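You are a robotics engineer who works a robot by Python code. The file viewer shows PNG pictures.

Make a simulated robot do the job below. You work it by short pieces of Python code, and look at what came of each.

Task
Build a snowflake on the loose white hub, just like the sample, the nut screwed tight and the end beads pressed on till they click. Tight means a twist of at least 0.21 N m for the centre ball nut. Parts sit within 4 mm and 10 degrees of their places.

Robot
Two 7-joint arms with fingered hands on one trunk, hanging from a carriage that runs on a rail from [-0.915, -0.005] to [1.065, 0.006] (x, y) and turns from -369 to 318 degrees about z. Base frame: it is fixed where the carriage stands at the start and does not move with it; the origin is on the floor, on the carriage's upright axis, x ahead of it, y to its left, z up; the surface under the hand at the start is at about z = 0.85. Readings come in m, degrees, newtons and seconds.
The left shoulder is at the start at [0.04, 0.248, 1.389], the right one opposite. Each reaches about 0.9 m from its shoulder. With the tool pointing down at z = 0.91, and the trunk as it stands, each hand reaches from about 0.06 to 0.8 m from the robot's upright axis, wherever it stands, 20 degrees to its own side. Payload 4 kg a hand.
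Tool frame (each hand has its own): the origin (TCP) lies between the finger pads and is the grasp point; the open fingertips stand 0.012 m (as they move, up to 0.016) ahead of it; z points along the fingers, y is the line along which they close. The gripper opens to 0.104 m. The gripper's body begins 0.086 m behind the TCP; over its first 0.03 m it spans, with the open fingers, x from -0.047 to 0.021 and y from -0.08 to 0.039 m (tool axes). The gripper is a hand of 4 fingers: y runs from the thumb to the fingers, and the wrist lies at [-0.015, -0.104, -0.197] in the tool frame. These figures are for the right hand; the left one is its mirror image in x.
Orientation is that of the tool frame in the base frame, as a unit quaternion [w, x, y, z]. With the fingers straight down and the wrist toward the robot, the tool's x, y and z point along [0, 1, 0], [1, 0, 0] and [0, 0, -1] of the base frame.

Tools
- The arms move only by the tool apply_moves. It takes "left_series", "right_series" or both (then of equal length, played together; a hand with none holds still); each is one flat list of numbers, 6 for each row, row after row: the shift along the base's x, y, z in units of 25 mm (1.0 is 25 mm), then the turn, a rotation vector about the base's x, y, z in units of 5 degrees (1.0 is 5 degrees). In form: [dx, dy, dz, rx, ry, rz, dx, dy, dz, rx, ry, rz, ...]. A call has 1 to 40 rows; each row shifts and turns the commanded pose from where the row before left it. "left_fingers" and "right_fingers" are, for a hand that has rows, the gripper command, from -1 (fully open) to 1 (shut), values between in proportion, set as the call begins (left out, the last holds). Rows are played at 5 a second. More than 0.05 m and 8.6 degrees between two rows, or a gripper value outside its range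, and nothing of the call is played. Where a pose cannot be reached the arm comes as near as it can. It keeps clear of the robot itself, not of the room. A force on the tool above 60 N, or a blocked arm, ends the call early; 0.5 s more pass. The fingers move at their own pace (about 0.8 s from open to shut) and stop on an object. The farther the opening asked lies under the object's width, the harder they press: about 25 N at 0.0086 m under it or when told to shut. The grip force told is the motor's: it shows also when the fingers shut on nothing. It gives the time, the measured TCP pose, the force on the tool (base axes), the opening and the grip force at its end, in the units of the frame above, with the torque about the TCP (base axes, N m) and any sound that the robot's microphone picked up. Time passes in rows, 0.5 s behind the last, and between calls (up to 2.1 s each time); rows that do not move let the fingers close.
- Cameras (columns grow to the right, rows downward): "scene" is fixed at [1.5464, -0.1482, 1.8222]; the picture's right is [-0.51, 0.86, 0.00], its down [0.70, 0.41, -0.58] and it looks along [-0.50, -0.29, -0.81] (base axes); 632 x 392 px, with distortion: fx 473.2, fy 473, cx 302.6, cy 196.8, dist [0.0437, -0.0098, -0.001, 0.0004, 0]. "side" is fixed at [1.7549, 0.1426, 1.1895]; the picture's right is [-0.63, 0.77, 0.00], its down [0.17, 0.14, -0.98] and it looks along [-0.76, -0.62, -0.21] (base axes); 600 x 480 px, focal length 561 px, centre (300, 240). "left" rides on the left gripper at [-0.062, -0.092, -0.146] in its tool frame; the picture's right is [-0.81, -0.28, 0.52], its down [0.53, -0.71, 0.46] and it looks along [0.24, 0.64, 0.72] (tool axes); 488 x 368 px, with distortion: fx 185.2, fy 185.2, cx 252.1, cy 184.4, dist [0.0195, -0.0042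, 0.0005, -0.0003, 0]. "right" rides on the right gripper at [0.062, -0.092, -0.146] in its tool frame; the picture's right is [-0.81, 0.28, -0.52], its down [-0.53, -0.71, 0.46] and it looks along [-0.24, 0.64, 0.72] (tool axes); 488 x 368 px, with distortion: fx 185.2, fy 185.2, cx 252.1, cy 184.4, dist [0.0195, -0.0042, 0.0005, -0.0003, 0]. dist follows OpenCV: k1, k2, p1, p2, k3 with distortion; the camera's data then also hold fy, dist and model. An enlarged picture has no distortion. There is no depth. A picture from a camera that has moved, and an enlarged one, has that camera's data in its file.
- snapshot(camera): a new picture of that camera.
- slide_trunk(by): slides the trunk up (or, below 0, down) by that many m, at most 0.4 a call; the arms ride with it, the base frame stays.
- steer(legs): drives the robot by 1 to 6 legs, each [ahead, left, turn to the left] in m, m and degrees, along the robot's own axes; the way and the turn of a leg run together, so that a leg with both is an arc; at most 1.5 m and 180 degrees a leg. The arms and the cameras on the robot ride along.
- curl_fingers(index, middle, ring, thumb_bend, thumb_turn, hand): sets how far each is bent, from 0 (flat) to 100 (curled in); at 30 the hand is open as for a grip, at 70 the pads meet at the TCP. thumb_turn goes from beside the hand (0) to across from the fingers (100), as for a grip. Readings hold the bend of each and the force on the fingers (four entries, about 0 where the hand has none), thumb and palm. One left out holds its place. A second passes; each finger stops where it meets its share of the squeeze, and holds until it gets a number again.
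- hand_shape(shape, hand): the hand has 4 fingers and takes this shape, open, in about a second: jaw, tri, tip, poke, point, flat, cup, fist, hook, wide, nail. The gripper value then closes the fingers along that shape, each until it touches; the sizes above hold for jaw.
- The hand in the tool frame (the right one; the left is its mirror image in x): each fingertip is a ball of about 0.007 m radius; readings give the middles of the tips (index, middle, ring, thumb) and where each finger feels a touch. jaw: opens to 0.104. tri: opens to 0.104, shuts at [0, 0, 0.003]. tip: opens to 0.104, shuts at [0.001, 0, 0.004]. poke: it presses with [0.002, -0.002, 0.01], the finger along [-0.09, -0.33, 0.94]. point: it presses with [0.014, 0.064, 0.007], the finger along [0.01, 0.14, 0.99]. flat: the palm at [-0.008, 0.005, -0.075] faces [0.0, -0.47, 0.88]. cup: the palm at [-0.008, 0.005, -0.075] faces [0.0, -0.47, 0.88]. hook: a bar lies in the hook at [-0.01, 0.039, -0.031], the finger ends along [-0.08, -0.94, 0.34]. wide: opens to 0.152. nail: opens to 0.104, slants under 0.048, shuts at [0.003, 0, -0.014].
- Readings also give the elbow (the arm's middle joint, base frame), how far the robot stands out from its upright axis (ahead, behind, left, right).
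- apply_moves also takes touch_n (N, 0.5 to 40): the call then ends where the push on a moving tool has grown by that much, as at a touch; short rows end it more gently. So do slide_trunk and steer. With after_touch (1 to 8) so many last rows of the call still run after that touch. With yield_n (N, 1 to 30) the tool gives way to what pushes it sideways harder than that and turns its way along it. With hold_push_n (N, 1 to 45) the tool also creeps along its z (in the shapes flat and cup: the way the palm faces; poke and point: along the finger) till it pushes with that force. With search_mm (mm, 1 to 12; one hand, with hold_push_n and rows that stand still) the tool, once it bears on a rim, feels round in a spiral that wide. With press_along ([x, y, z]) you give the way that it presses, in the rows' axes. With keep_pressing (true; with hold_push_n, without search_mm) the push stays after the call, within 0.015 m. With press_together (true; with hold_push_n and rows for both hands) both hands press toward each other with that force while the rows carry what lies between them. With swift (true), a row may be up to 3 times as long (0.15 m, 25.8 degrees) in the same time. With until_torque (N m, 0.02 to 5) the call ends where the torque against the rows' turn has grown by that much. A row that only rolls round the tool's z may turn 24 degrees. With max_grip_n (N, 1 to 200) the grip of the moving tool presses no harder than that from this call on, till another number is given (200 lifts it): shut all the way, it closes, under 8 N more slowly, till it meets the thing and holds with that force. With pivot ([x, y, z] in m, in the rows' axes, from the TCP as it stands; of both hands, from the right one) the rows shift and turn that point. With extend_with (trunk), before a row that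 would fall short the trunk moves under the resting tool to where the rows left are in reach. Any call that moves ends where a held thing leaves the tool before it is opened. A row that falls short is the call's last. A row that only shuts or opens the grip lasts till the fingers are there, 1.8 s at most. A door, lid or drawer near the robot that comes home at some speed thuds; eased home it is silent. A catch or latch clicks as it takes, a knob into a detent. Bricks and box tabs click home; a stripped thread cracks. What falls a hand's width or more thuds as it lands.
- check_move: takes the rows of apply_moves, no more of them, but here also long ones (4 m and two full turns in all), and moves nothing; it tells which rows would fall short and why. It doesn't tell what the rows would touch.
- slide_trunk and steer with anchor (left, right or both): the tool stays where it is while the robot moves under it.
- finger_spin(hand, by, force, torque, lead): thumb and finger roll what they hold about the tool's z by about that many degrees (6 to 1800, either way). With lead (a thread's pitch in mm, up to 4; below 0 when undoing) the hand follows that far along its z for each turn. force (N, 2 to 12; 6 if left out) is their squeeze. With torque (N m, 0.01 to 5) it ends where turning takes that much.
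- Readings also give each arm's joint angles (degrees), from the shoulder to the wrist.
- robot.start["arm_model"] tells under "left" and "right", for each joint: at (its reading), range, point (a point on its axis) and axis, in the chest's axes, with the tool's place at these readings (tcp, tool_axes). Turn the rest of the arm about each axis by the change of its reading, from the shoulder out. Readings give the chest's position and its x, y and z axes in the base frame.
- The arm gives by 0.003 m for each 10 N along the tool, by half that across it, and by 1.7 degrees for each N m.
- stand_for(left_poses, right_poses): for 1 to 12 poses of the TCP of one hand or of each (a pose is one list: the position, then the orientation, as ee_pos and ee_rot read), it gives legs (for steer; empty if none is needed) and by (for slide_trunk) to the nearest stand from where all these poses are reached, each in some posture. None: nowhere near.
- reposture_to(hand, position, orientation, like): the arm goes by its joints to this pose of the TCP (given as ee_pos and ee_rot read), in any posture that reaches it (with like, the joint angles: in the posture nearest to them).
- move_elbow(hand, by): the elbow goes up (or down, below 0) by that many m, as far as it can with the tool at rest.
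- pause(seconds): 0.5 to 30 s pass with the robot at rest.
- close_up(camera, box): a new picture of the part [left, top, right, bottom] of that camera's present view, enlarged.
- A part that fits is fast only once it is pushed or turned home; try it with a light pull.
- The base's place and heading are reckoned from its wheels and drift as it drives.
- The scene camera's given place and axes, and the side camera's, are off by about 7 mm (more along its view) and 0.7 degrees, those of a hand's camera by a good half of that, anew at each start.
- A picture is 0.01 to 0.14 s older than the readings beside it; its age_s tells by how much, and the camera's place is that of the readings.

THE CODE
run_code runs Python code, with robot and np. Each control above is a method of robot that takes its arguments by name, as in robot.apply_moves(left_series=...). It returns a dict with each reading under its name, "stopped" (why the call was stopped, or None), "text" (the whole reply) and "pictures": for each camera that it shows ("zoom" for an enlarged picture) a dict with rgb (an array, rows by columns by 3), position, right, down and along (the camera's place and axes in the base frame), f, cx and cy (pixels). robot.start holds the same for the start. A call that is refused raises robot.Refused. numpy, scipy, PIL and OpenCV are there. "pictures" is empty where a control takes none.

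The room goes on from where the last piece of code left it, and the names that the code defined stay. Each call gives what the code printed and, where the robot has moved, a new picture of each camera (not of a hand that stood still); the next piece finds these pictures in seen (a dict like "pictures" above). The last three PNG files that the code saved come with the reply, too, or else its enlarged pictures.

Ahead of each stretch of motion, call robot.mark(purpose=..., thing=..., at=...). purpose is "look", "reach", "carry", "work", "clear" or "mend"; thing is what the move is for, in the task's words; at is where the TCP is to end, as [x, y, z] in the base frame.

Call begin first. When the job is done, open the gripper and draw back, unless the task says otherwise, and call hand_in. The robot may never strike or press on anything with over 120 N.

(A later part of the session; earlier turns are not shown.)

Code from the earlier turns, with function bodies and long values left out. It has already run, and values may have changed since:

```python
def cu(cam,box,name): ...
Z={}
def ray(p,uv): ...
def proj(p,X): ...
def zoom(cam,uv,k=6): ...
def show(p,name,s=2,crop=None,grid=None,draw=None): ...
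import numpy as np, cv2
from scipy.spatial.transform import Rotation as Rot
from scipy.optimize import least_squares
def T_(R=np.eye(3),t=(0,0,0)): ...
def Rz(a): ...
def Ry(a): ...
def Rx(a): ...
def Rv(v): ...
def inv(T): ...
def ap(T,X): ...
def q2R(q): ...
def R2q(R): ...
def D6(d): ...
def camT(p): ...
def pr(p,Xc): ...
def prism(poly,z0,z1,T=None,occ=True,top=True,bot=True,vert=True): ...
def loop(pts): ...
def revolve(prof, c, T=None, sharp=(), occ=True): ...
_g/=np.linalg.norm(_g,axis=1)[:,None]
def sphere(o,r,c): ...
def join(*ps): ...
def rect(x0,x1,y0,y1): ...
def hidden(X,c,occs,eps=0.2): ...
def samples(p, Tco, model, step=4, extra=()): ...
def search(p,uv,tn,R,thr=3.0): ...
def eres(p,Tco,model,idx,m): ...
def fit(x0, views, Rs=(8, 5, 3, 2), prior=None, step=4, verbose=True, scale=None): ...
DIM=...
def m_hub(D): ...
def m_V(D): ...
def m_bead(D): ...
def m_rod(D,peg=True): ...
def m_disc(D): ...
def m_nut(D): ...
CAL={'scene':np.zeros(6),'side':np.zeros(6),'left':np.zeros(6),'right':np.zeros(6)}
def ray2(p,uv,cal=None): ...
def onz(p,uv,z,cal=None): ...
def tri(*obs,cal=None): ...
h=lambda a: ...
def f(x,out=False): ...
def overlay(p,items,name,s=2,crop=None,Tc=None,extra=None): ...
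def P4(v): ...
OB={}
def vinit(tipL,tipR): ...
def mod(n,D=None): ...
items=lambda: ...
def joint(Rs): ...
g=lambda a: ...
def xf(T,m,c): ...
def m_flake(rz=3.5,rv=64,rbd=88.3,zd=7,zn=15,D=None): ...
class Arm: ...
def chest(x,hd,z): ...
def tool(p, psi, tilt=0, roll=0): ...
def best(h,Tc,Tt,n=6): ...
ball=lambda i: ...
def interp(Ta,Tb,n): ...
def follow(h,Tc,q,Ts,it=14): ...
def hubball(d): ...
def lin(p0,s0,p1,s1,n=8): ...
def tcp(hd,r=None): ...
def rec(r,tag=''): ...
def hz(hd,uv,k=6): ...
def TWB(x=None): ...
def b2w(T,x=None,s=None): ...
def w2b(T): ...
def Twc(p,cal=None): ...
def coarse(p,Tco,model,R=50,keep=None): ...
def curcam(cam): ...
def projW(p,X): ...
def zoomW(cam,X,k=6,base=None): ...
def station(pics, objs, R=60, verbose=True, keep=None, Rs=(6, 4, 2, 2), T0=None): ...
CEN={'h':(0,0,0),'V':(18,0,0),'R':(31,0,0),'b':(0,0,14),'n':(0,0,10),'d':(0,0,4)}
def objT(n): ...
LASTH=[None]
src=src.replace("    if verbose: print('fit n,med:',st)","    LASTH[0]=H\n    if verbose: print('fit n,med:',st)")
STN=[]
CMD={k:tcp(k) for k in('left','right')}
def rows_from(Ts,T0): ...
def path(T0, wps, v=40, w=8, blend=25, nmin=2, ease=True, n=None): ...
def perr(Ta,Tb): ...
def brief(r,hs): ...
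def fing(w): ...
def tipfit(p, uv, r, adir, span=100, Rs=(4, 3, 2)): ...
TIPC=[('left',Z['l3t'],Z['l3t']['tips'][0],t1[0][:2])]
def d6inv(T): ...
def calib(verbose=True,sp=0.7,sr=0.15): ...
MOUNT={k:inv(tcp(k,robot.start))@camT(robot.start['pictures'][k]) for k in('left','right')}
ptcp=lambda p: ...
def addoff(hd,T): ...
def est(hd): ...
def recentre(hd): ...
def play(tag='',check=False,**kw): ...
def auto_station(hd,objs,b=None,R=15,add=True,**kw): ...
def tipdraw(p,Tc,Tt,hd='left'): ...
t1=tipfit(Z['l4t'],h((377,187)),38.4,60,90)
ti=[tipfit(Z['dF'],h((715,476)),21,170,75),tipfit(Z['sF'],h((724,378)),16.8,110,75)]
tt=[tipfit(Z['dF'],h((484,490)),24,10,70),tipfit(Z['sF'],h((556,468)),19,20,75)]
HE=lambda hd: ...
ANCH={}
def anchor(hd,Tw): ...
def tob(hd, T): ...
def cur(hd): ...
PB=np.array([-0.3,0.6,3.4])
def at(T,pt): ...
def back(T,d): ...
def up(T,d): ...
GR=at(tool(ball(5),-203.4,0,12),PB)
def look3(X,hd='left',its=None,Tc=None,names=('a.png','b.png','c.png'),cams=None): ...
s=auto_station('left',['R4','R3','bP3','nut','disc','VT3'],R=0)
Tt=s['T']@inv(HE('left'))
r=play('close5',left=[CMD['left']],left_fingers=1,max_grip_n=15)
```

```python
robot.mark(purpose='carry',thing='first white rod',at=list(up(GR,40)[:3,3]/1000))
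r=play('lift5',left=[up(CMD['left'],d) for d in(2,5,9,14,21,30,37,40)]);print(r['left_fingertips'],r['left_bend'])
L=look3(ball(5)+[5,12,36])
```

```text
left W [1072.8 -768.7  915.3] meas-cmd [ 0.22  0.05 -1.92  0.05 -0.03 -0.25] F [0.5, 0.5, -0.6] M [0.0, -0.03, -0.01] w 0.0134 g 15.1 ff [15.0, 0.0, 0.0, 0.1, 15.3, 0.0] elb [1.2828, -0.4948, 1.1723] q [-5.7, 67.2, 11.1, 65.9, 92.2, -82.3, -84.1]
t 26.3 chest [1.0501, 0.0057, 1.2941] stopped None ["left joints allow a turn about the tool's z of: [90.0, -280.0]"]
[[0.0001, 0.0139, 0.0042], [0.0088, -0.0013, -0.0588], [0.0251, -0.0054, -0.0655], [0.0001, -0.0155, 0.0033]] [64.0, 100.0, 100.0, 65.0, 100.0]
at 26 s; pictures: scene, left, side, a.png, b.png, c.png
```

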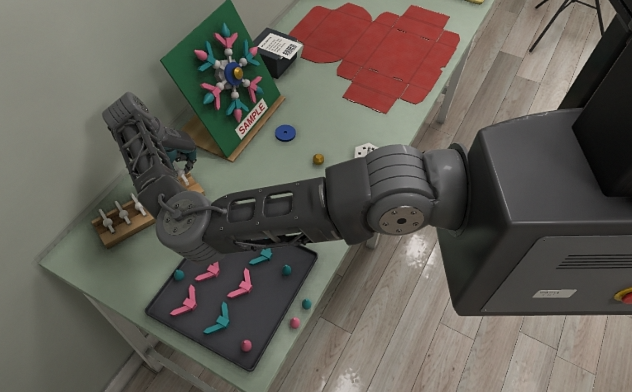

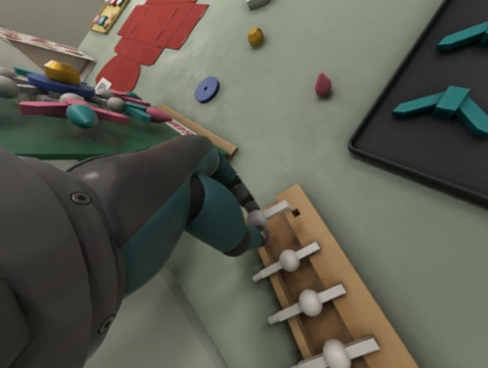

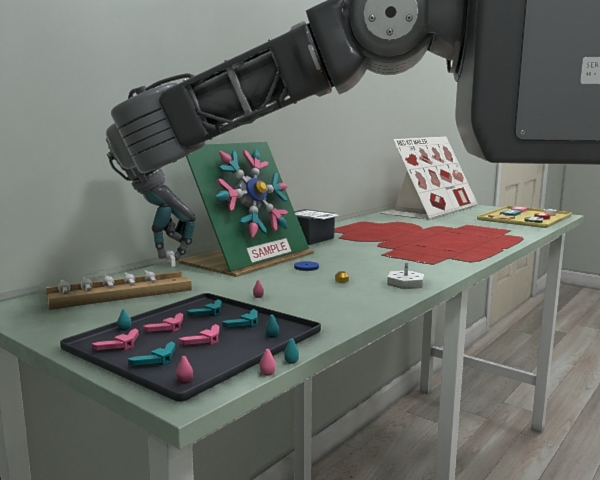

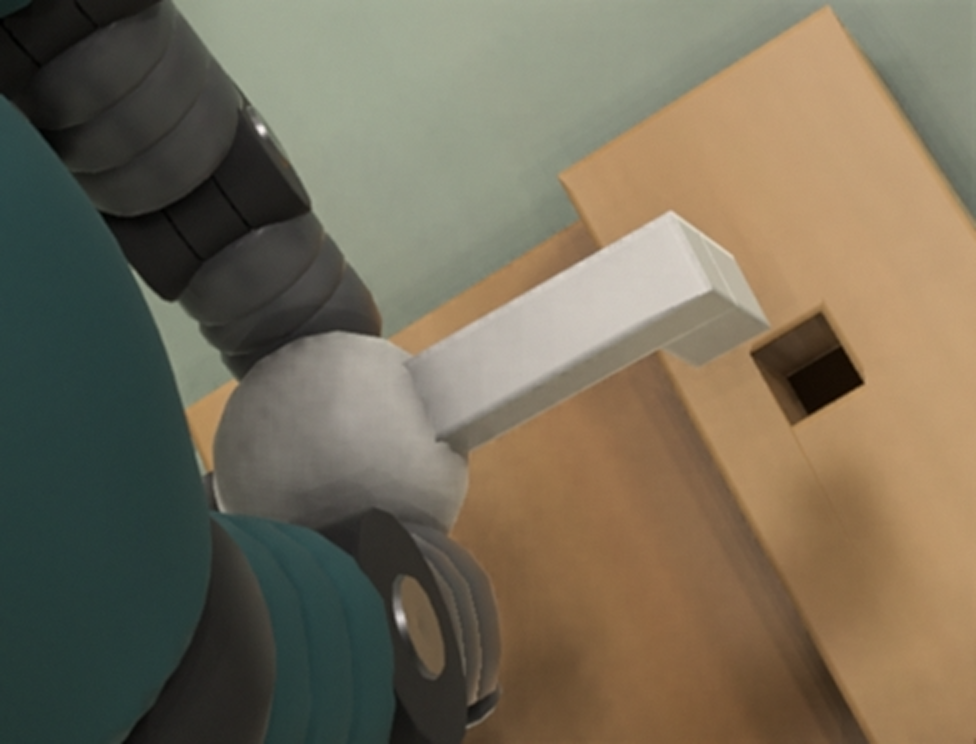

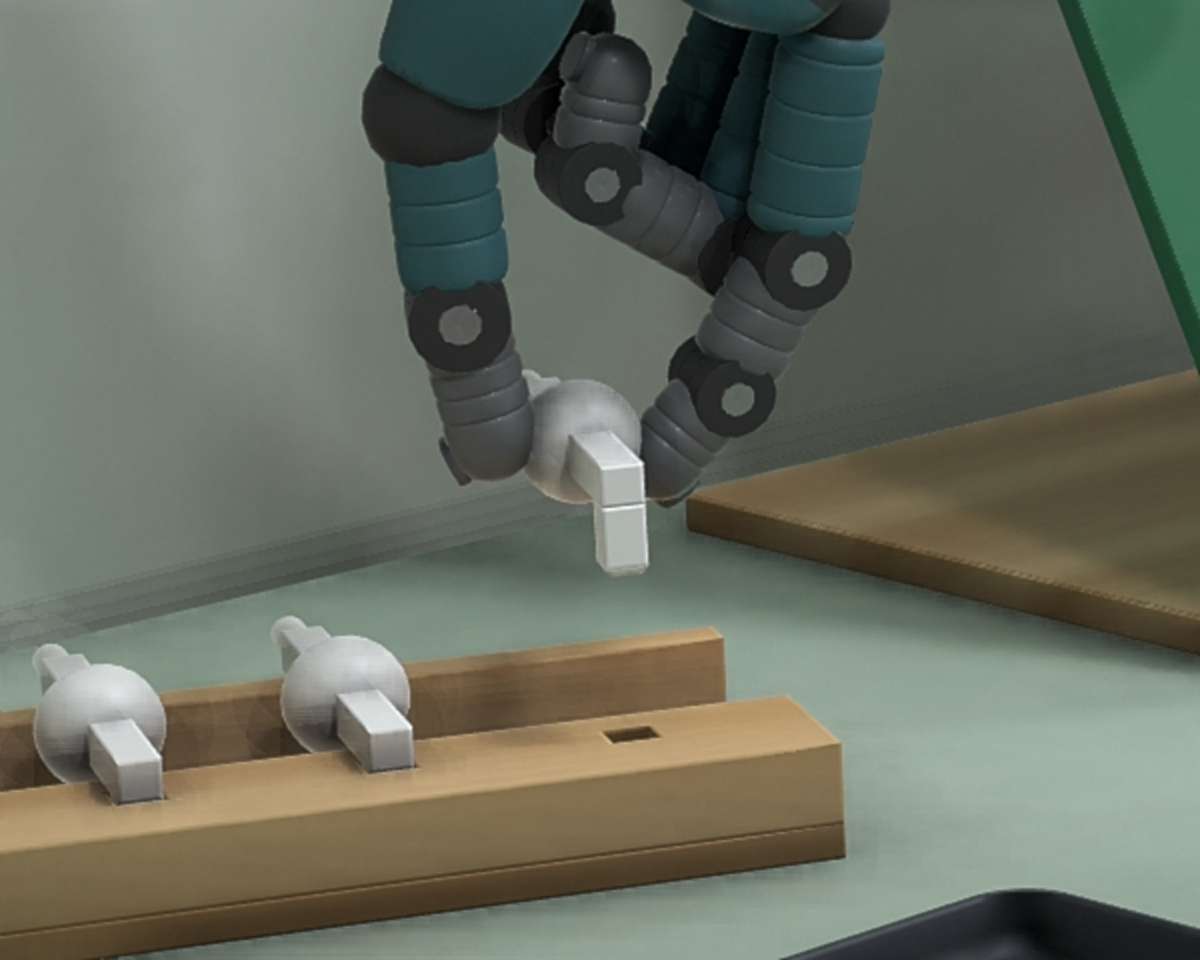

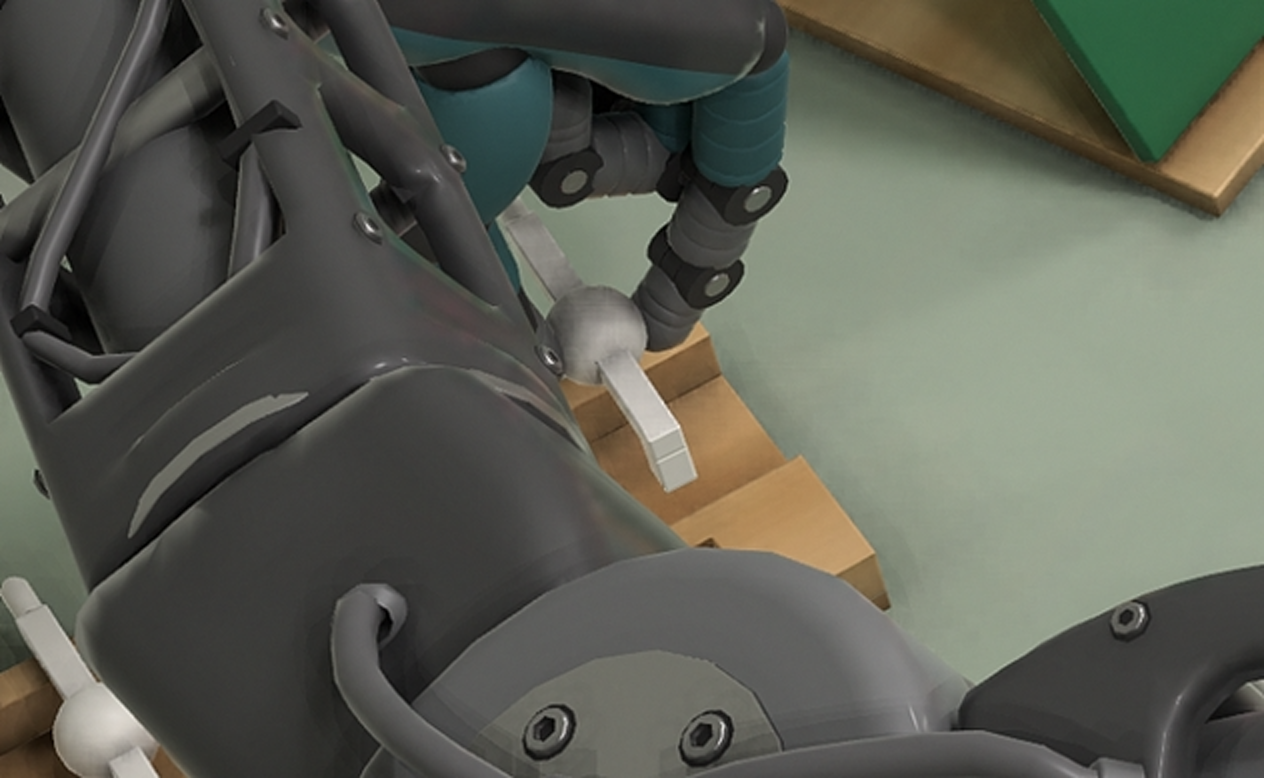

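```python
def m_rod(D,peg=True):
    def f(c):
        w=D['rw']/2
        ps=[prism(rect(-w,D['rs'],-w,w),-w,w),sphere((D['rb'],0,0),D['rR'],c),
            revolve([(D['rs'],D['rt']),(D['rl']-1.5,D['rt']),(D['rl']-0.4,D['rt']*0.7),(D['rl'],D['rt']*0.35)],c,T_(Ry(90)))]
        if peg:
            q=D['rpw']/2;z1=-w-D['rp'];k=D['rc'];ps.append(prism(rect(-q,q,-q,q),z1+k,-w,top=False))
            a=np.c_[rect(-q,q,-q,q),np.full(4,z1+k)];b=np.c_[rect(-q+k,q-k,-q+k,q-k),np.full(4,z1)]
            ps.append((np.vstack([a,b]),np.vstack([b,np.roll(b,-1,0)]),np.ones(8,bool),[np.vstack([a,b])]))
        return join(*ps)
    return f
DIM.update(rpw=6.9,rp=12,rc=1.1)
def capsule(a,b,r): return np.vstack([np.asarray(a)+r*_g[:70],np.asarray(b)+r*_g[:70]])
def finger_occ(Tt,w,hd='left',grow=0.6):
    # rough solids of thumb and index for a pad gap w (tool pose Tt)
    sx=1 if hd=='left' else -1;yi=w/2+6.5;yt=-w/2-7.2
    cs=[capsule((0,yi,4),(0,yi+9,-8),7+grow),capsule((0,yi+9,-8),(0,yi+16,-32),9+grow),capsule((0,yt,3),(0,yt-8,-13),8+grow),capsule((0,yt-8,-13),(0,yt-15,-44),11+grow),capsule((0,yt-15,-48),(0,-32,-80),15.5+grow)]
    return [ap(Tt,c) for c in cs]
def fit_obj(T0,model,pics,sd=(3,3,3,5,5,5),occ=(),Rs=(8,5,3,2),cen=(0,0,0),verbose=True,keep=None,R=0,step=3):
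    # 6-DoF pose about the point cen of the object; pics carry their camera poses
    C0=T_(t=cen);Tx=lambda x:T0@C0@D6(x)@inv(C0);sd=np.array(sd,float);x=np.zeros(6);Tcs=[inv(Twc(p)) for p in pics]
    if R:
        ob=[]
        for p,Tc in zip(pics,Tcs):
            d,sc=coarse(p,Tc@T0,model,R);ob.append(pr(p,ap(Tc@T0,cen))+d)
            if verbose: print(p['cam'],d,round(sc,2),end='; ')
        x=least_squares(lambda x:np.r_[np.concatenate([pr(p,ap(Tc@Tx(x),cen))-u for p,Tc,u in zip(pics,Tcs,ob)]),x/sd],x).x
    vs=[dict(p=p,T=lambda x,Tc=Tc:Tc@Tx(x),m=lambda x:model,extra=lambda x:[ap(inv(Tx(x)),o) for o in occ],**({'keep':p['keep']} if 'keep' in p else {'keep':keep} if keep else {})) for p,Tc in zip(pics,Tcs)]
    x,s=fit(x,vs,Rs,lambda x:x/sd,step,verbose)
    if verbose: print('d',x.round(2),'sd',s.round(2))
    return Tx(x)
def ov(p,its,name,occ=(),s=2,crop=None):
    dr=[]
    for To,m in its:
        idx,uv,tn,X=samples(p,inv(Twc(p))@To,m,3,[ap(inv(To),o) for o in occ])
        if len(uv): dr.append(('p',uv,(255,255,0)))
    return show(p,name,s,crop,draw=dr)
def eul(T): return np.r_[T[:3,3],Rot.from_matrix(T[:3,:3]).as_euler('ZYX',degrees=True)].round(2)
s=auto_station('left',['R4','R3','bP3','nut','disc','VT3'],R=0);Tt=s['T']@inv(HE('left'));print(perr(Tt,cur('left')));anchor('left',Tt)
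L['left']['Twc']=s['T'];occ=finger_occ(Tt,20)
Tr=fit_obj(up(objT('R5'),40),m_rod(DIM),list(L.values()),occ=occ,cen=(31,0,0),R=25)
ks=['rp','rpw','rc','rw','rb','rR'];pics=list(L.values())
vs=[dict(p=p,T=lambda x,p=p:inv(Twc(p))@Tr@D6(x[:6]),m=lambda x:m_rod({**DIM,**dict(zip(ks,x[6:]))}),extra=lambda x:[ap(inv(Tr),o) for o in occ]) for p in pics]
x0=np.r_[np.zeros(6),[DIM[k] for k in ks]];x,sd=fit(x0,vs,(3,2,2),lambda x:(x-x0)/1.0,3);print(x,sd)
print(eul(Tr),eul(inv(Tt)@Tr),ap(inv(Tt)@Tr,(31,0,0)))
ov(L['left'],[(Tr,m_rod(DIM))],'a.png',occ);ov(L['side'],[(Tr,m_rod(DIM))],'b.png',occ,5,(220,160,380,310));ov(L['scene'],[(Tr,m_rod(DIM))],'c.png',occ,5,(230,90,390,260));
```

```text
fit n,med: [(261, 0.67), (301, 0.42), (41, 1.27), (48, 0.97), (103, 1.3), (616, 0.7)]

station [-0.22 -0.38  1.08 -0.01  0.22  0.18] [0.12 0.18 0.09 0.03 0.03 0.02]
[-0.6707 -0.2269 -1.0732 -0.185   0.0387 -0.1765]
left [-4.  1.] 1.67; side [-3.  0.] 2.71; scene [-2. -1.] 2.77; fit n,med: [(275, 0.55), (130, 0.94), (164, 1.48)]
d [ 0.45 -1.05 -0.19  2.66  0.68 -2.61] sd [0.07 0.08 0.15 0.39 0.26 0.17]
fit n,med: [(272, 0.23), (124, 0.99), (164, 1.09)]
[-0.0075  0.0144  0.1106  0.4087 -0.1275 -0.028  11.8452  6.9936  1.3876  6.8121 30.5952 10.3663] [0.0805 0.0802 0.2044 0.4086 0.2651 0.1709 0.4824 0.1575 0.4942 0.0551 0.1362 0.0685]
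[1084.97 -740.28  913.62 -115.95    0.74    2.65] [-30.54  -0.31   2.26   2.36   0.02 170.5 ] [0.4367 0.9716 2.2503]
at 26 s; pictures: a.png, b.png, c.png
```

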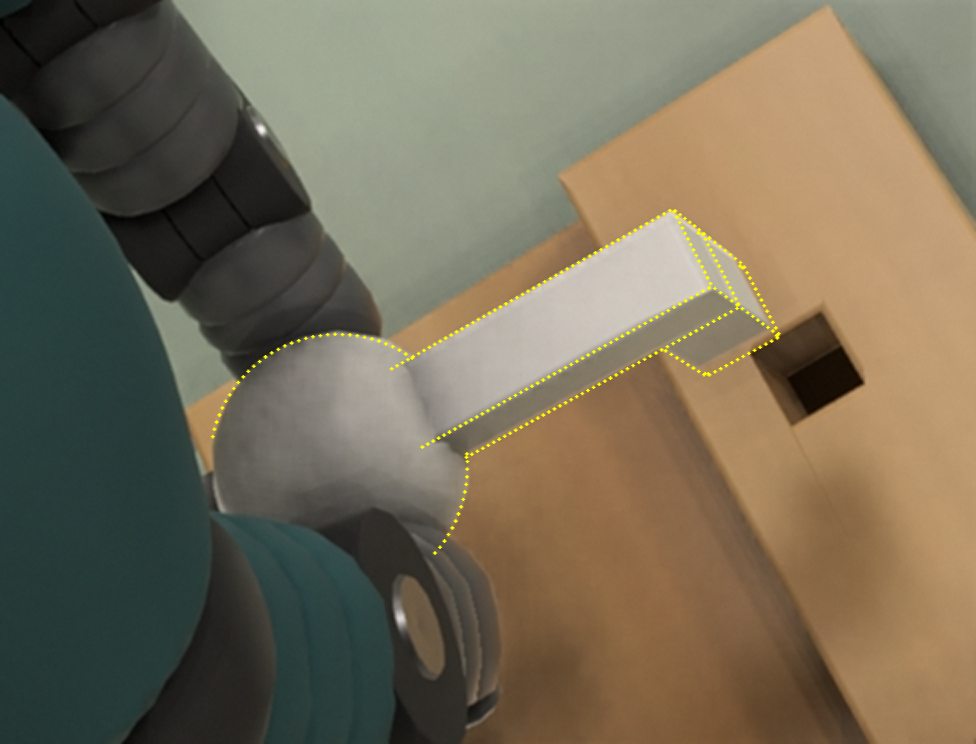

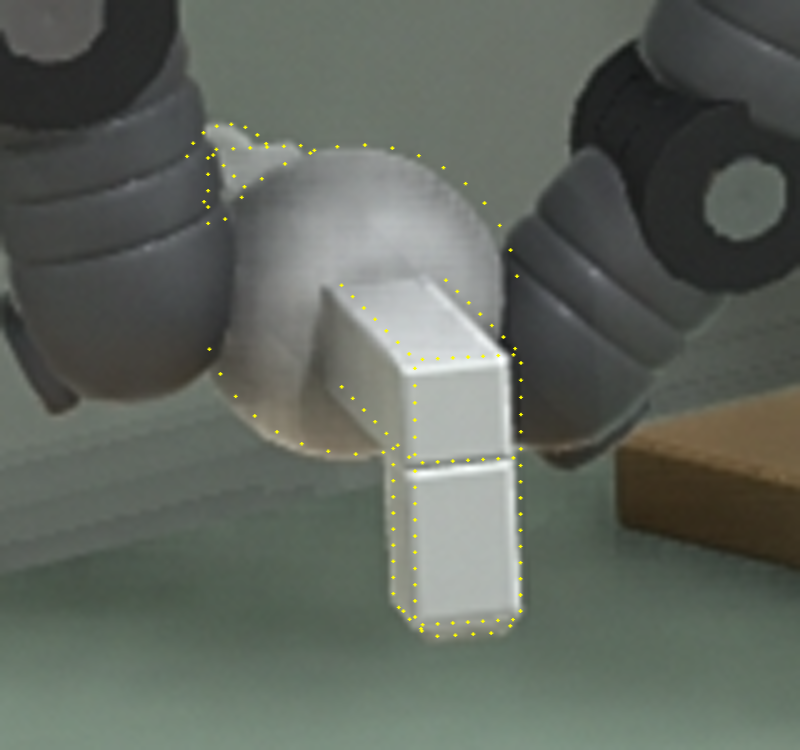

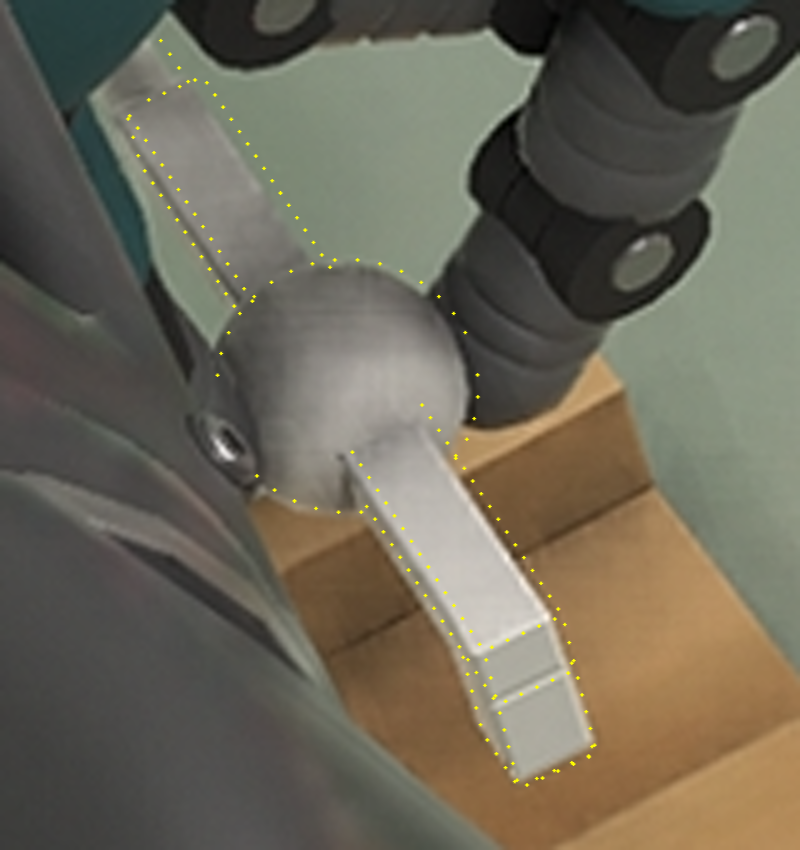

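```python
FLAT=(2,2,0.05,0.02,0.02,2);FIX=(0.12,0.12,0.05,0.02,0.02,0.1);FREE=(3,3,3,5,5,5)
def O(n,sd=FIX,T=None,m=None,**k):
    d=dict(n=n,T=objT(n) if T is None else T,m=m or mod(n),sd=np.array(sd,float),cen=CEN[n[0]]);d.update(k)
    if n[0]=='R' and m is None: d['keep']=lambda uv,X:X[:,2]>-3.2
    return d
def multi(objs,pics,cams=None,occ=(),Rs=(6,4,2,2),verbose=True,step=3,mutual=True):
    # cams: {hand:(Twc0,sd)}; fixed cameras stay as calibrated
    cams=cams or {};hk=list(cams);no=len(objs);n=6*(no+len(hk));sd=np.concatenate([o['sd'] for o in objs]+[np.array(cams[k][1],float) for k in hk])
    def To(x,j):
        C0=T_(t=objs[j]['cen']);return objs[j]['T']@C0@D6(x[6*j:6*j+6])@inv(C0)
    def Tc(x,p):
        if p['cam'] in hk: k=6*(no+hk.index(p['cam']));return cams[p['cam']][0]@D6(x[k:k+6])
        return Twc(p)
    x=np.zeros(n);vs=[];tags=[]
    solids=[[ap(o['T'],q) for q in o['m'](np.array([100.,200,500]))[3]] for o in objs]
    for p in pics:
        H,W=p['rgb'].shape[:2];vis=[]
        for j,o in enumerate(objs):
            Xc=ap(inv(Tc(x,p))@o['T'],o['cen']);uv=pr(p,Xc);mg=30*p['f']/abs(Xc[2])
            if Xc[2]>0 and -mg<uv[0]<W+mg and -mg<uv[1]<H+mg: vis.append(j)
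        for j in vis:
            o=objs[j]
            if o.get('ghost') or p['cam'] in o.get('skip',()) or ('only' in p and o['n'] not in p['only']):continue
            dep=list(range(6*j,6*j+6))
            if p['cam'] in hk: k=6*(no+hk.index(p['cam']));dep+=list(range(k,k+6))
            ex=list(occ)+([q for i in vis if i!=j for q in solids[i]] if mutual else [])
            v=dict(p=p,T=lambda x,p=p,j=j:inv(Tc(x,p))@To(x,j),m=lambda x,o=o:o['m'],dep=dep,extra=lambda x,ex=ex,j=j:[ap(inv(To(x,j)),q) for q in ex],rs=p.get('rs',1))
            if 'keep' in o: v['keep']=o['keep']
            vs.append(v);tags.append(p['cam'][:2]+':'+o['n'])
    x,s=fit(x,vs,Rs,lambda x:x/sd,step,False)
    out={o['n']:To(x,j) for j,o in enumerate(objs)}
    for i,k in enumerate(hk):
        out[k]=cams[k][0]@D6(x[6*(no+i):6*(no+i)+6])
        for p in pics:
            if p['cam']==k:p['Twc']=out[k]
    if verbose:
        print(' '.join('%s %d/%.2f'%(t,*q) for t,q in zip(tags,LASTST[0])))
        for j,k in enumerate([o['n'] for o in objs]+hk):
            if j>=no or objs[j]['sd'][0]>0.2: print('  ',k,'d',x[6*j:6*j+6].round(2),'sd',s[6*j:6*j+6].round(2))
    out['_H']=LASTH[0];return out
LASTST=[None];src=src.replace("    LASTH[0]=H\n","    LASTH[0]=H;LASTST[0]=st\n");exec(src)
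_keep=STN[-1]['pics']
pics=_keep+[L['left'],L['side'],L['scene'],zoom('side',(90,285)),zoom('scene',(120,215))]
for p in pics: p.pop('Twc',None)
L['left']['only']=['R5']
objs=[O('R%d'%i,FLAT,skip=('scene',) if i>1 else ()) for i in range(5)]+[O('R5',FREE,Tr,m_rod(DIM))]+[O(n) for n in('bP3','nut','disc','VT3')]
res=multi(objs,pics,{'left':(STN[-1]['T'],(2,2,2,.4,.4,.4))},occ)
for i in range(5): print(eul(res['R%d'%i]),eul(objT('R%d'%i)))
Tr=res['R5'];Tt=res['left']@inv(HE('left'));print(eul(Tr),eul(inv(Tt)@Tr),ap(inv(Tt)@Tr,(31,0,0)))
ov(L['left'],[(Tr,m_rod(DIM))],'a.png',occ);ov(L['side'],[(Tr,m_rod(DIM))],'b.png',occ,5,(220,160,380,310));ov(L['scene'],[(Tr,m_rod(DIM))],'c.png',occ,5,(230,90,390,260));
```

```text
le:R3 0/0.00 le:R4 359/0.30 le:R5 0/0.00 le:R2 0/0.00 le:R3 410/0.35 le:R4 39/0.37 le:bP3 128/0.47 le:nut 137/0.19 le:disc 223/0.27 le:VT3 820/0.78 le:R5 272/0.52 si:R2 0/0.00 si:R3 89/0.36 si:R4 87/0.32 si:R5 134/0.43 si:VT3 0/0.00 sc:R1 0/0.00 sc:R5 166/0.46 si:R0 89/0.21 si:R1 90/0.21 si:R2 89/0.23 si:R3 86/0.36 si:R4 0/0.00 sc:R0 129/0.19 sc:R1 129/0.22 sc:R5 0/0.00
   R0 d [0.35 0.82 0.   0.   0.   0.04] sd [0.22 0.06 0.05 0.02 0.02 0.13]
   R1 d [0.47 0.81 0.   0.   0.   0.06] sd [0.22 0.06 0.05 0.02 0.02 0.14]
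   R2 d [ 0.28  0.77  0.    0.   -0.    0.02] sd [0.58 0.11 0.05 0.02 0.02 0.22]
   R3 d [-0.1   0.88  0.02  0.   -0.    0.09] sd [0.17 0.06 0.05 0.02 0.02 0.05]
   R4 d [-0.1   0.93  0.01  0.   -0.    0.06] sd [0.16 0.05 0.05 0.02 0.02 0.06]
   R5 d [ 0.56  0.76 -0.39 -2.01 -0.47  0.4 ] sd [0.17 0.1  0.14 0.44 0.24 0.17]
   left d [-0.11  1.02 -0.16 -0.02 -0.   -0.32] sd [0.25 0.17 0.11 0.03 0.04 0.02]
[1268.76 -819.24  873.41 -113.3     0.      0.  ] [1268.17 -818.6   873.41 -113.34    0.      0.  ]
[1232.11 -803.52  873.42 -113.34    0.      0.  ] [1231.59 -802.78  873.41 -113.4     0.      0.  ]
[1195.48 -787.57  873.41 -113.37   -0.      0.  ] [1194.9  -787.01  873.41 -113.39    0.      0.  ]
[1159.   -771.48  873.42 -113.27   -0.      0.  ] [1158.19 -771.24  873.41 -113.36    0.      0.  ]
[1122.37 -755.74  873.43 -113.29   -0.      0.  ] [1121.51 -755.48  873.41 -113.35    0.      0.  ]
[1085.23 -741.03  912.99 -115.56    0.25    0.64] [-30.43   0.05   2.69   2.13   0.61 168.56] [0.5497 1.1995 2.3658]
at 26 s; pictures: a.png, b.png, c.png
```

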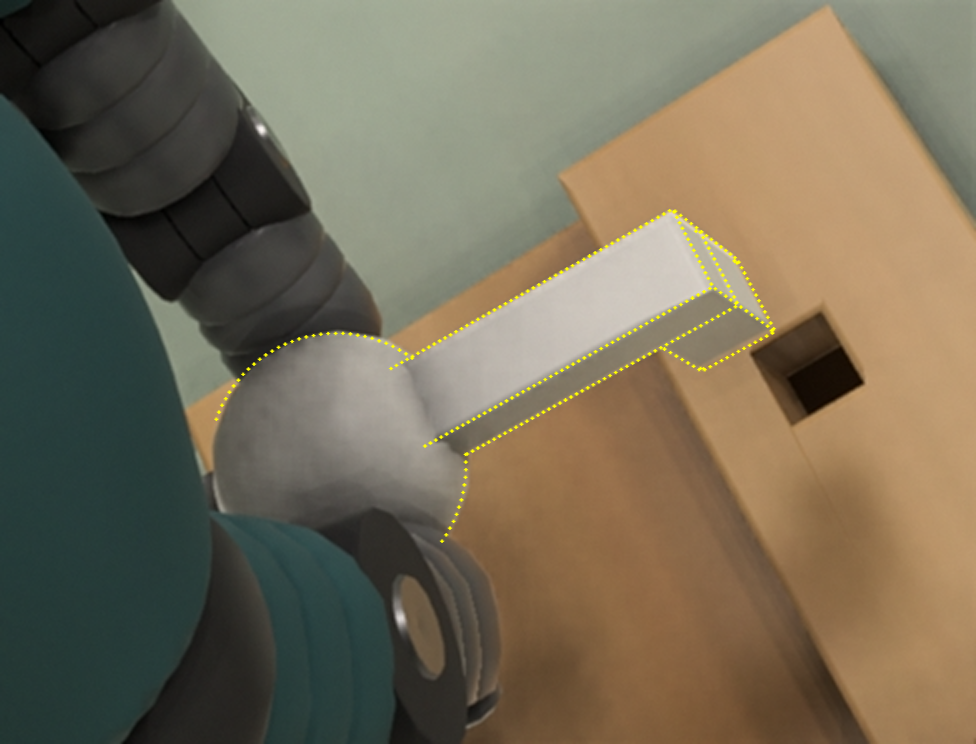

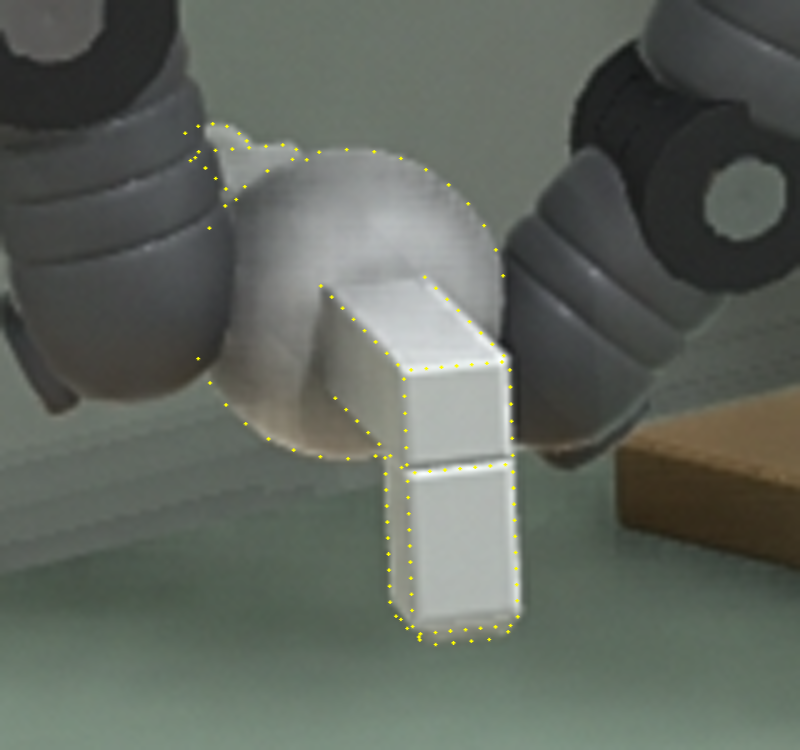

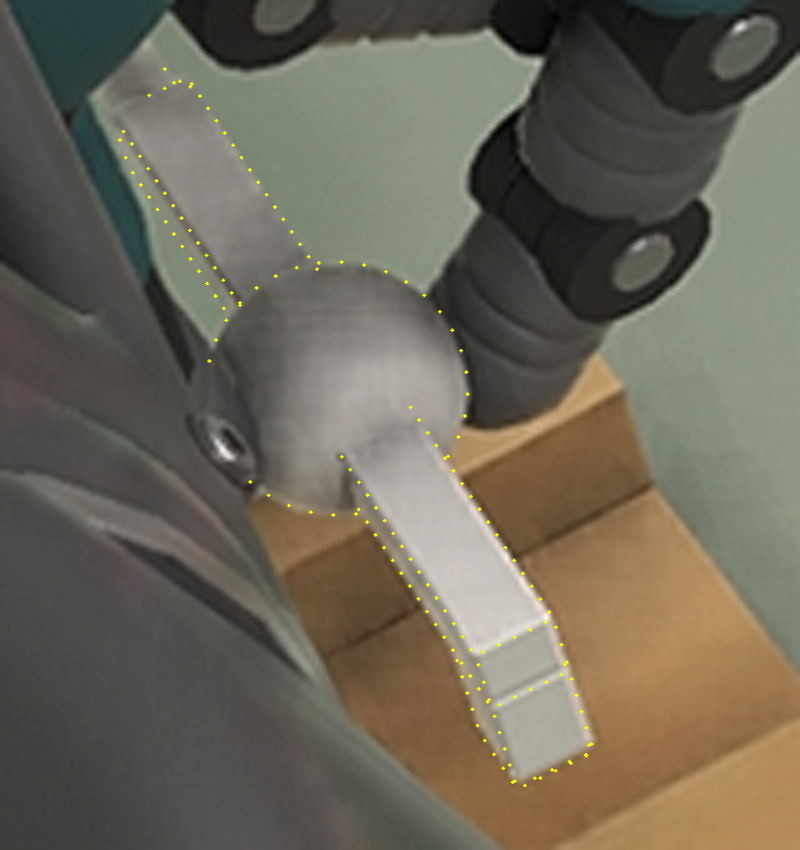

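```python
DIM.update(rp=11.6,rc=1.2,rw=6.88,rR=10.39,rb=30.85)
for i in range(5): OB['R%d'%i]=res['R%d'%i]
STN[-1]['T']=res['left'];anchor('left',Tt);calib(sp=0.5,sr=0.15)
Tt=res['left']@inv(HE('left'));anchor('left',Tt)
INH=inv(Tt)@Tr
def rodT(k,hgt=0): return objT('hub')@T_(Rz(60*k))@T_(t=(DIM['hr'],0,3.5+hgt))
def toolfor(Tobj): return Tobj@inv(INH)
K=-2
Th=toolfor(rodT(K,16));print(eul(Th))
wps=[T_(t=(-25,25,25))@Tt,up(Th,45),Th]
Ts=path(CMD['left'],[tob('left',T) for T in wps],blend=30);play(left=Ts,check=True)
robot.mark(purpose='carry',thing='first white rod',at=list(Th[:3,3]/1000))
r=play('carry5',left=Ts)
```

```text
L [-4.51 -0.66  2.2   0.06  0.22  0.66] [0.37 0.35 0.31 0.09 0.1  0.08] 
R [ 0. -0.  0. -0. -0. -0.] [4.  4.  4.  0.4 0.4 0.4] 
WB {'x': array([-0.1045, -4.1761, -0.2999,  0.0773,  0.0208,  0.3625]), 's': np.float64(0.999205637150463)} [0.09 0.4  0.07 0.08 0.32 0.33 0.05] cost 11.8
[[ 0.22 -0.12 -0.1  -0.    0.03 -0.05]
 [-0.35  0.11  0.04 -0.01 -0.01  0.04]
 [ 0.29 -0.15 -0.24 -0.05  0.05 -0.02]
 [ 0.05  0.2  -0.16 -0.03  0.23  0.02]
 [-0.56  0.13 -0.21  0.1  -0.16  0.09]
 [ 0.36 -0.06  0.85  0.07 -0.1  -0.05]]
[ 715.87 -453.24  889.99 -124.36    0.12 -168.59]
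15 rows: every row is in reach
left fingertips at the last pose, as now bent (base frame): [[0.706, -0.44, 0.884], [0.703, -0.449, 0.949], [0.696, -0.463, 0.955], [0.729, -0.456, 0.891]]
left W [ 716.1 -452.7  887.9] meas-cmd [ 0.24  0.47 -3.59  0.21  0.21 -0.09] F [0.6, -1.1, -0.1] M [-0.03, 0.03, 0.01] w 0.0134 g 15.2 ff [14.8, 0.0, 0.0, 0.0, 15.1, 0.0] elb [1.106, -0.4581, 1.0679] q [28.1, 36.7, -32.7, 93.8, 60.5, -78.5, -37.6]
t 29.8 chest [1.0504, 0.006, 1.2944] stopped None ["left joints allow a turn about the tool's z of: [150.0, -150.0]"]
at 30 s; pictures: scene, left, side
```

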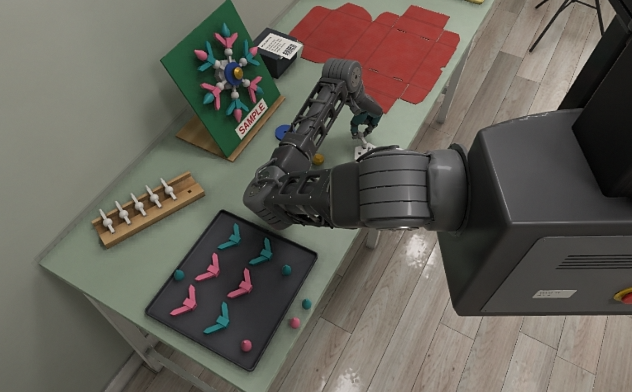

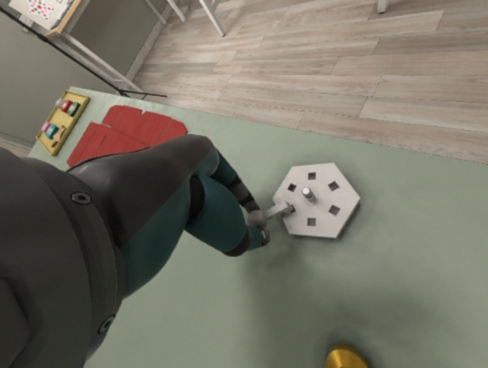

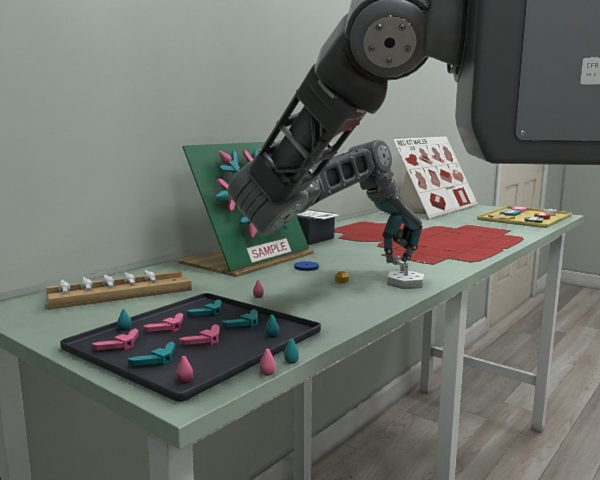

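```python
def grab(hd,pts,cams=('side',)):
    b=curcam(hd);addoff(hd,ptcp(b));b['Twc']=cur(hd)@HE(hd)
    pics=[zoomW(hd,X,base=b) for X in pts]
    for c in cams: pics.append(zoomW(c,pts[0]))
    return pics
def rodcheck(name,K,placed=(),cams=('side',),show_=True,Rs=(10,6,4,2,2),extra=()):
    Tt=cur('left');Tr=Tt@INH;Hc=objT('hub')[:3,3]
    pics=grab('left',[ap(Tr,(12,0,-3)),Hc+(Hc-ap(Tr,(0,0,0)))*[.4,.4,0]]+list(extra),cams);occ=finger_occ(Tt,20)
    objs=[O('hub',(.5,.5,.05,.02,.02,.5)),O(name,(2,2,2,2,2,2),Tr,m_rod(DIM)),O('nut')]+[O(n,(.5,.5,.3,1,1,3),m=m_rod(DIM,False)) for n in placed]
    res=multi(objs,pics,{'left':(Tt@HE('left'),(1.5,1.5,1.5,.4,.4,.4))},occ,Rs)
    OB['hub']=res['hub']
    for n in placed: OB[n]=res[n]
    Tt=res['left']@inv(HE('left'));print('tool err',perr(Tt,cur('left')).round(2));anchor('left',Tt)
    Tr=res[name];E=inv(rodT(K))@Tr;print('rod in hole frame',eul(E),'peg end',ap(E,(0,0,-15)).round(2),'inhand',eul(inv(Tt)@Tr))
    if show_:
        its=[(Tr,m_rod(DIM)),(res['hub'],mod('hub'))]+[(res[n],m_rod(DIM,False)) for n in placed]
        ov(pics[0],its,'a.png',occ);ov(pics[-1],its,'b.png',occ,3,(130,90,470,390))
    return Tt,Tr,res,pics
Tt,Tr,res,pics=rodcheck('R5',K)
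```

```text
le:hub 337/0.29 le:R5 276/0.60 le:hub 649/0.23 le:R5 125/0.53 si:hub 381/0.17 si:R5 124/0.37 si:nut 0/0.00
   hub d [-0.11 -0.    0.01 -0.    0.   -0.09] sd [0.18 0.14 0.05 0.02 0.02 0.16]
   R5 d [ 1.24 -1.06 -1.3  -0.82 -0.   -0.67] sd [0.21 0.21 0.17 0.32 0.25 0.25]
   left d [-0.16  0.17  1.41  0.05 -0.15  0.33] sd [0.37 0.36 0.17 0.12 0.1  0.13]
tool err [-1.4  -0.3  -0.85 -0.19  0.18 -0.25]
rod in hole frame [ 1.19 -0.57 14.69 -0.58 -0.   -0.82] peg end [ 1.19 -0.79 -0.31] inhand [-30.24   0.02   3.01   2.62   0.39 167.82]
at 30 s; pictures: a.png, b.png
```

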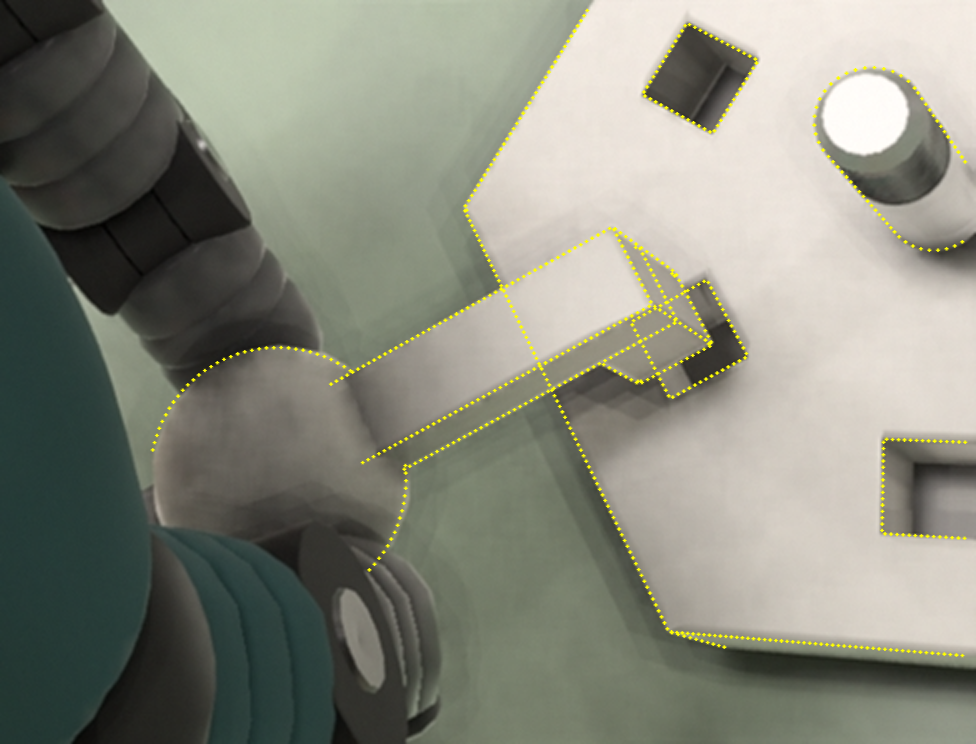

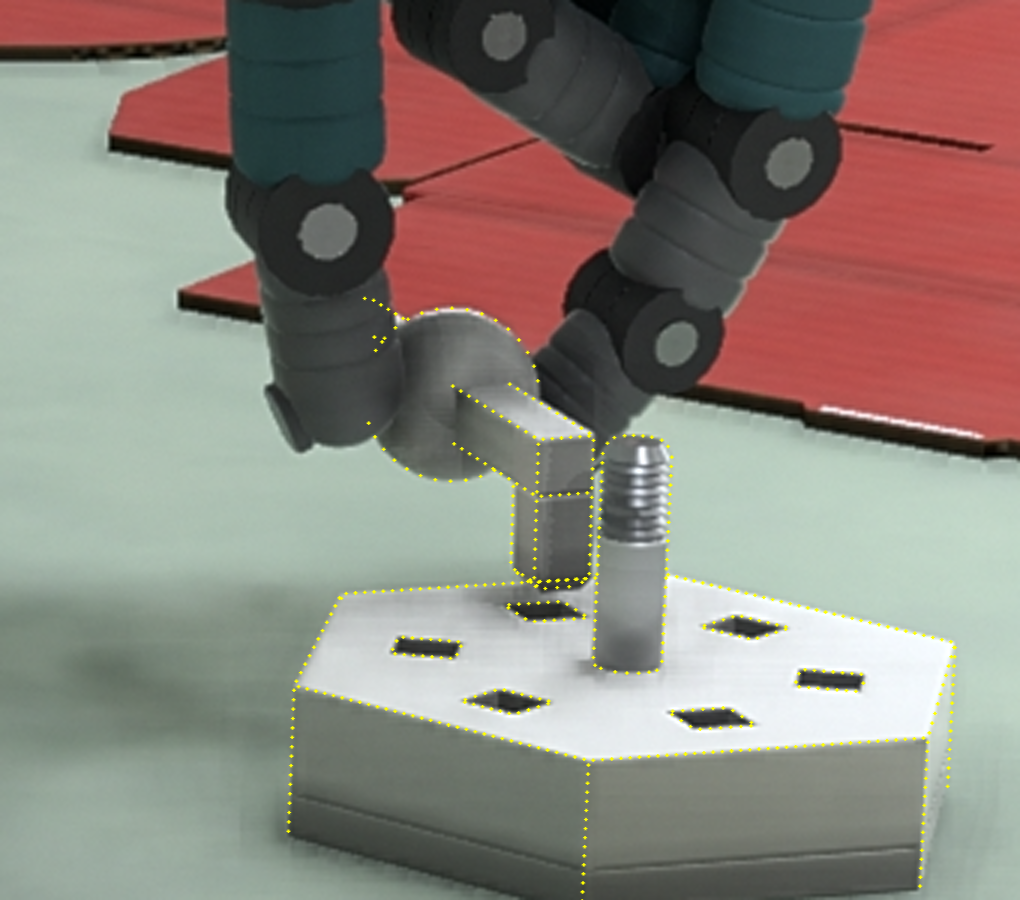

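```python
INH=inv(Tt)@Tr
def insert_rod(K,hs=(13.6,13,11.5,10,7.5,4.5,2,0.6,0.3),touch=4):
    Ts=[tob('left',toolfor(rodT(K,z))) for z in hs]
    robot.mark(purpose='carry',thing='white rod into the hub',at=list(Ts[-1][:3,3]/1000))
    return play('ins',left=Ts,touch_n=touch)
r=insert_rod(K)
Tt,Tr,res,pics=rodcheck('R5',K)
```

```text
left W [ 718.  -452.4  877. ] meas-cmd [ 0.75  0.23 -0.1   0.02 -0.1  -0.2 ] F [-0.4, -0.2, -0.1] M [-0.04, 0.01, 0.01] w 0.0134 g 14.9 ff [14.9, 0.0, 0.1, 0.0, 15.0, 0.0] elb [1.1127, -0.4556, 1.0647] q [27.6, 36.4, -33.5, 93.2, 59.2, -77.8, -37.2]
t 32.0 chest [1.0503, 0.0059, 1.2944] stopped None ["left joints allow a turn about the tool's z of: [140.0, -150.0]"]
le:hub 365/0.43 le:R5 233/0.35 le:hub 610/0.29 le:R5 112/0.23 si:hub 370/0.13 si:R5 83/0.33 si:nut 0/0.00
   hub d [ 0.28  0.13 -0.02  0.    0.    0.36] sd [0.18 0.14 0.05 0.02 0.02 0.15]
   R5 d [-0.54  0.66  1.36  1.03  0.81 -0.15] sd [0.22 0.21 0.2  0.52 0.37 0.25]
   left d [-0.47 -0.46 -2.16 -0.09  0.1   0.09] sd [0.37 0.36 0.16 0.13 0.11 0.14]
tool err [ 0.96 -0.09  2.03 -0.08 -0.12 -0.06]
rod in hole frame [-0.29  0.42  2.12 -0.5   0.82  1.03] peg end [ -0.5    0.69 -12.88] inhand [-30.29   0.18   3.21   2.87  -0.38 168.7 ]
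at 32 s; pictures: scene, left, side, a.png, b.png
```

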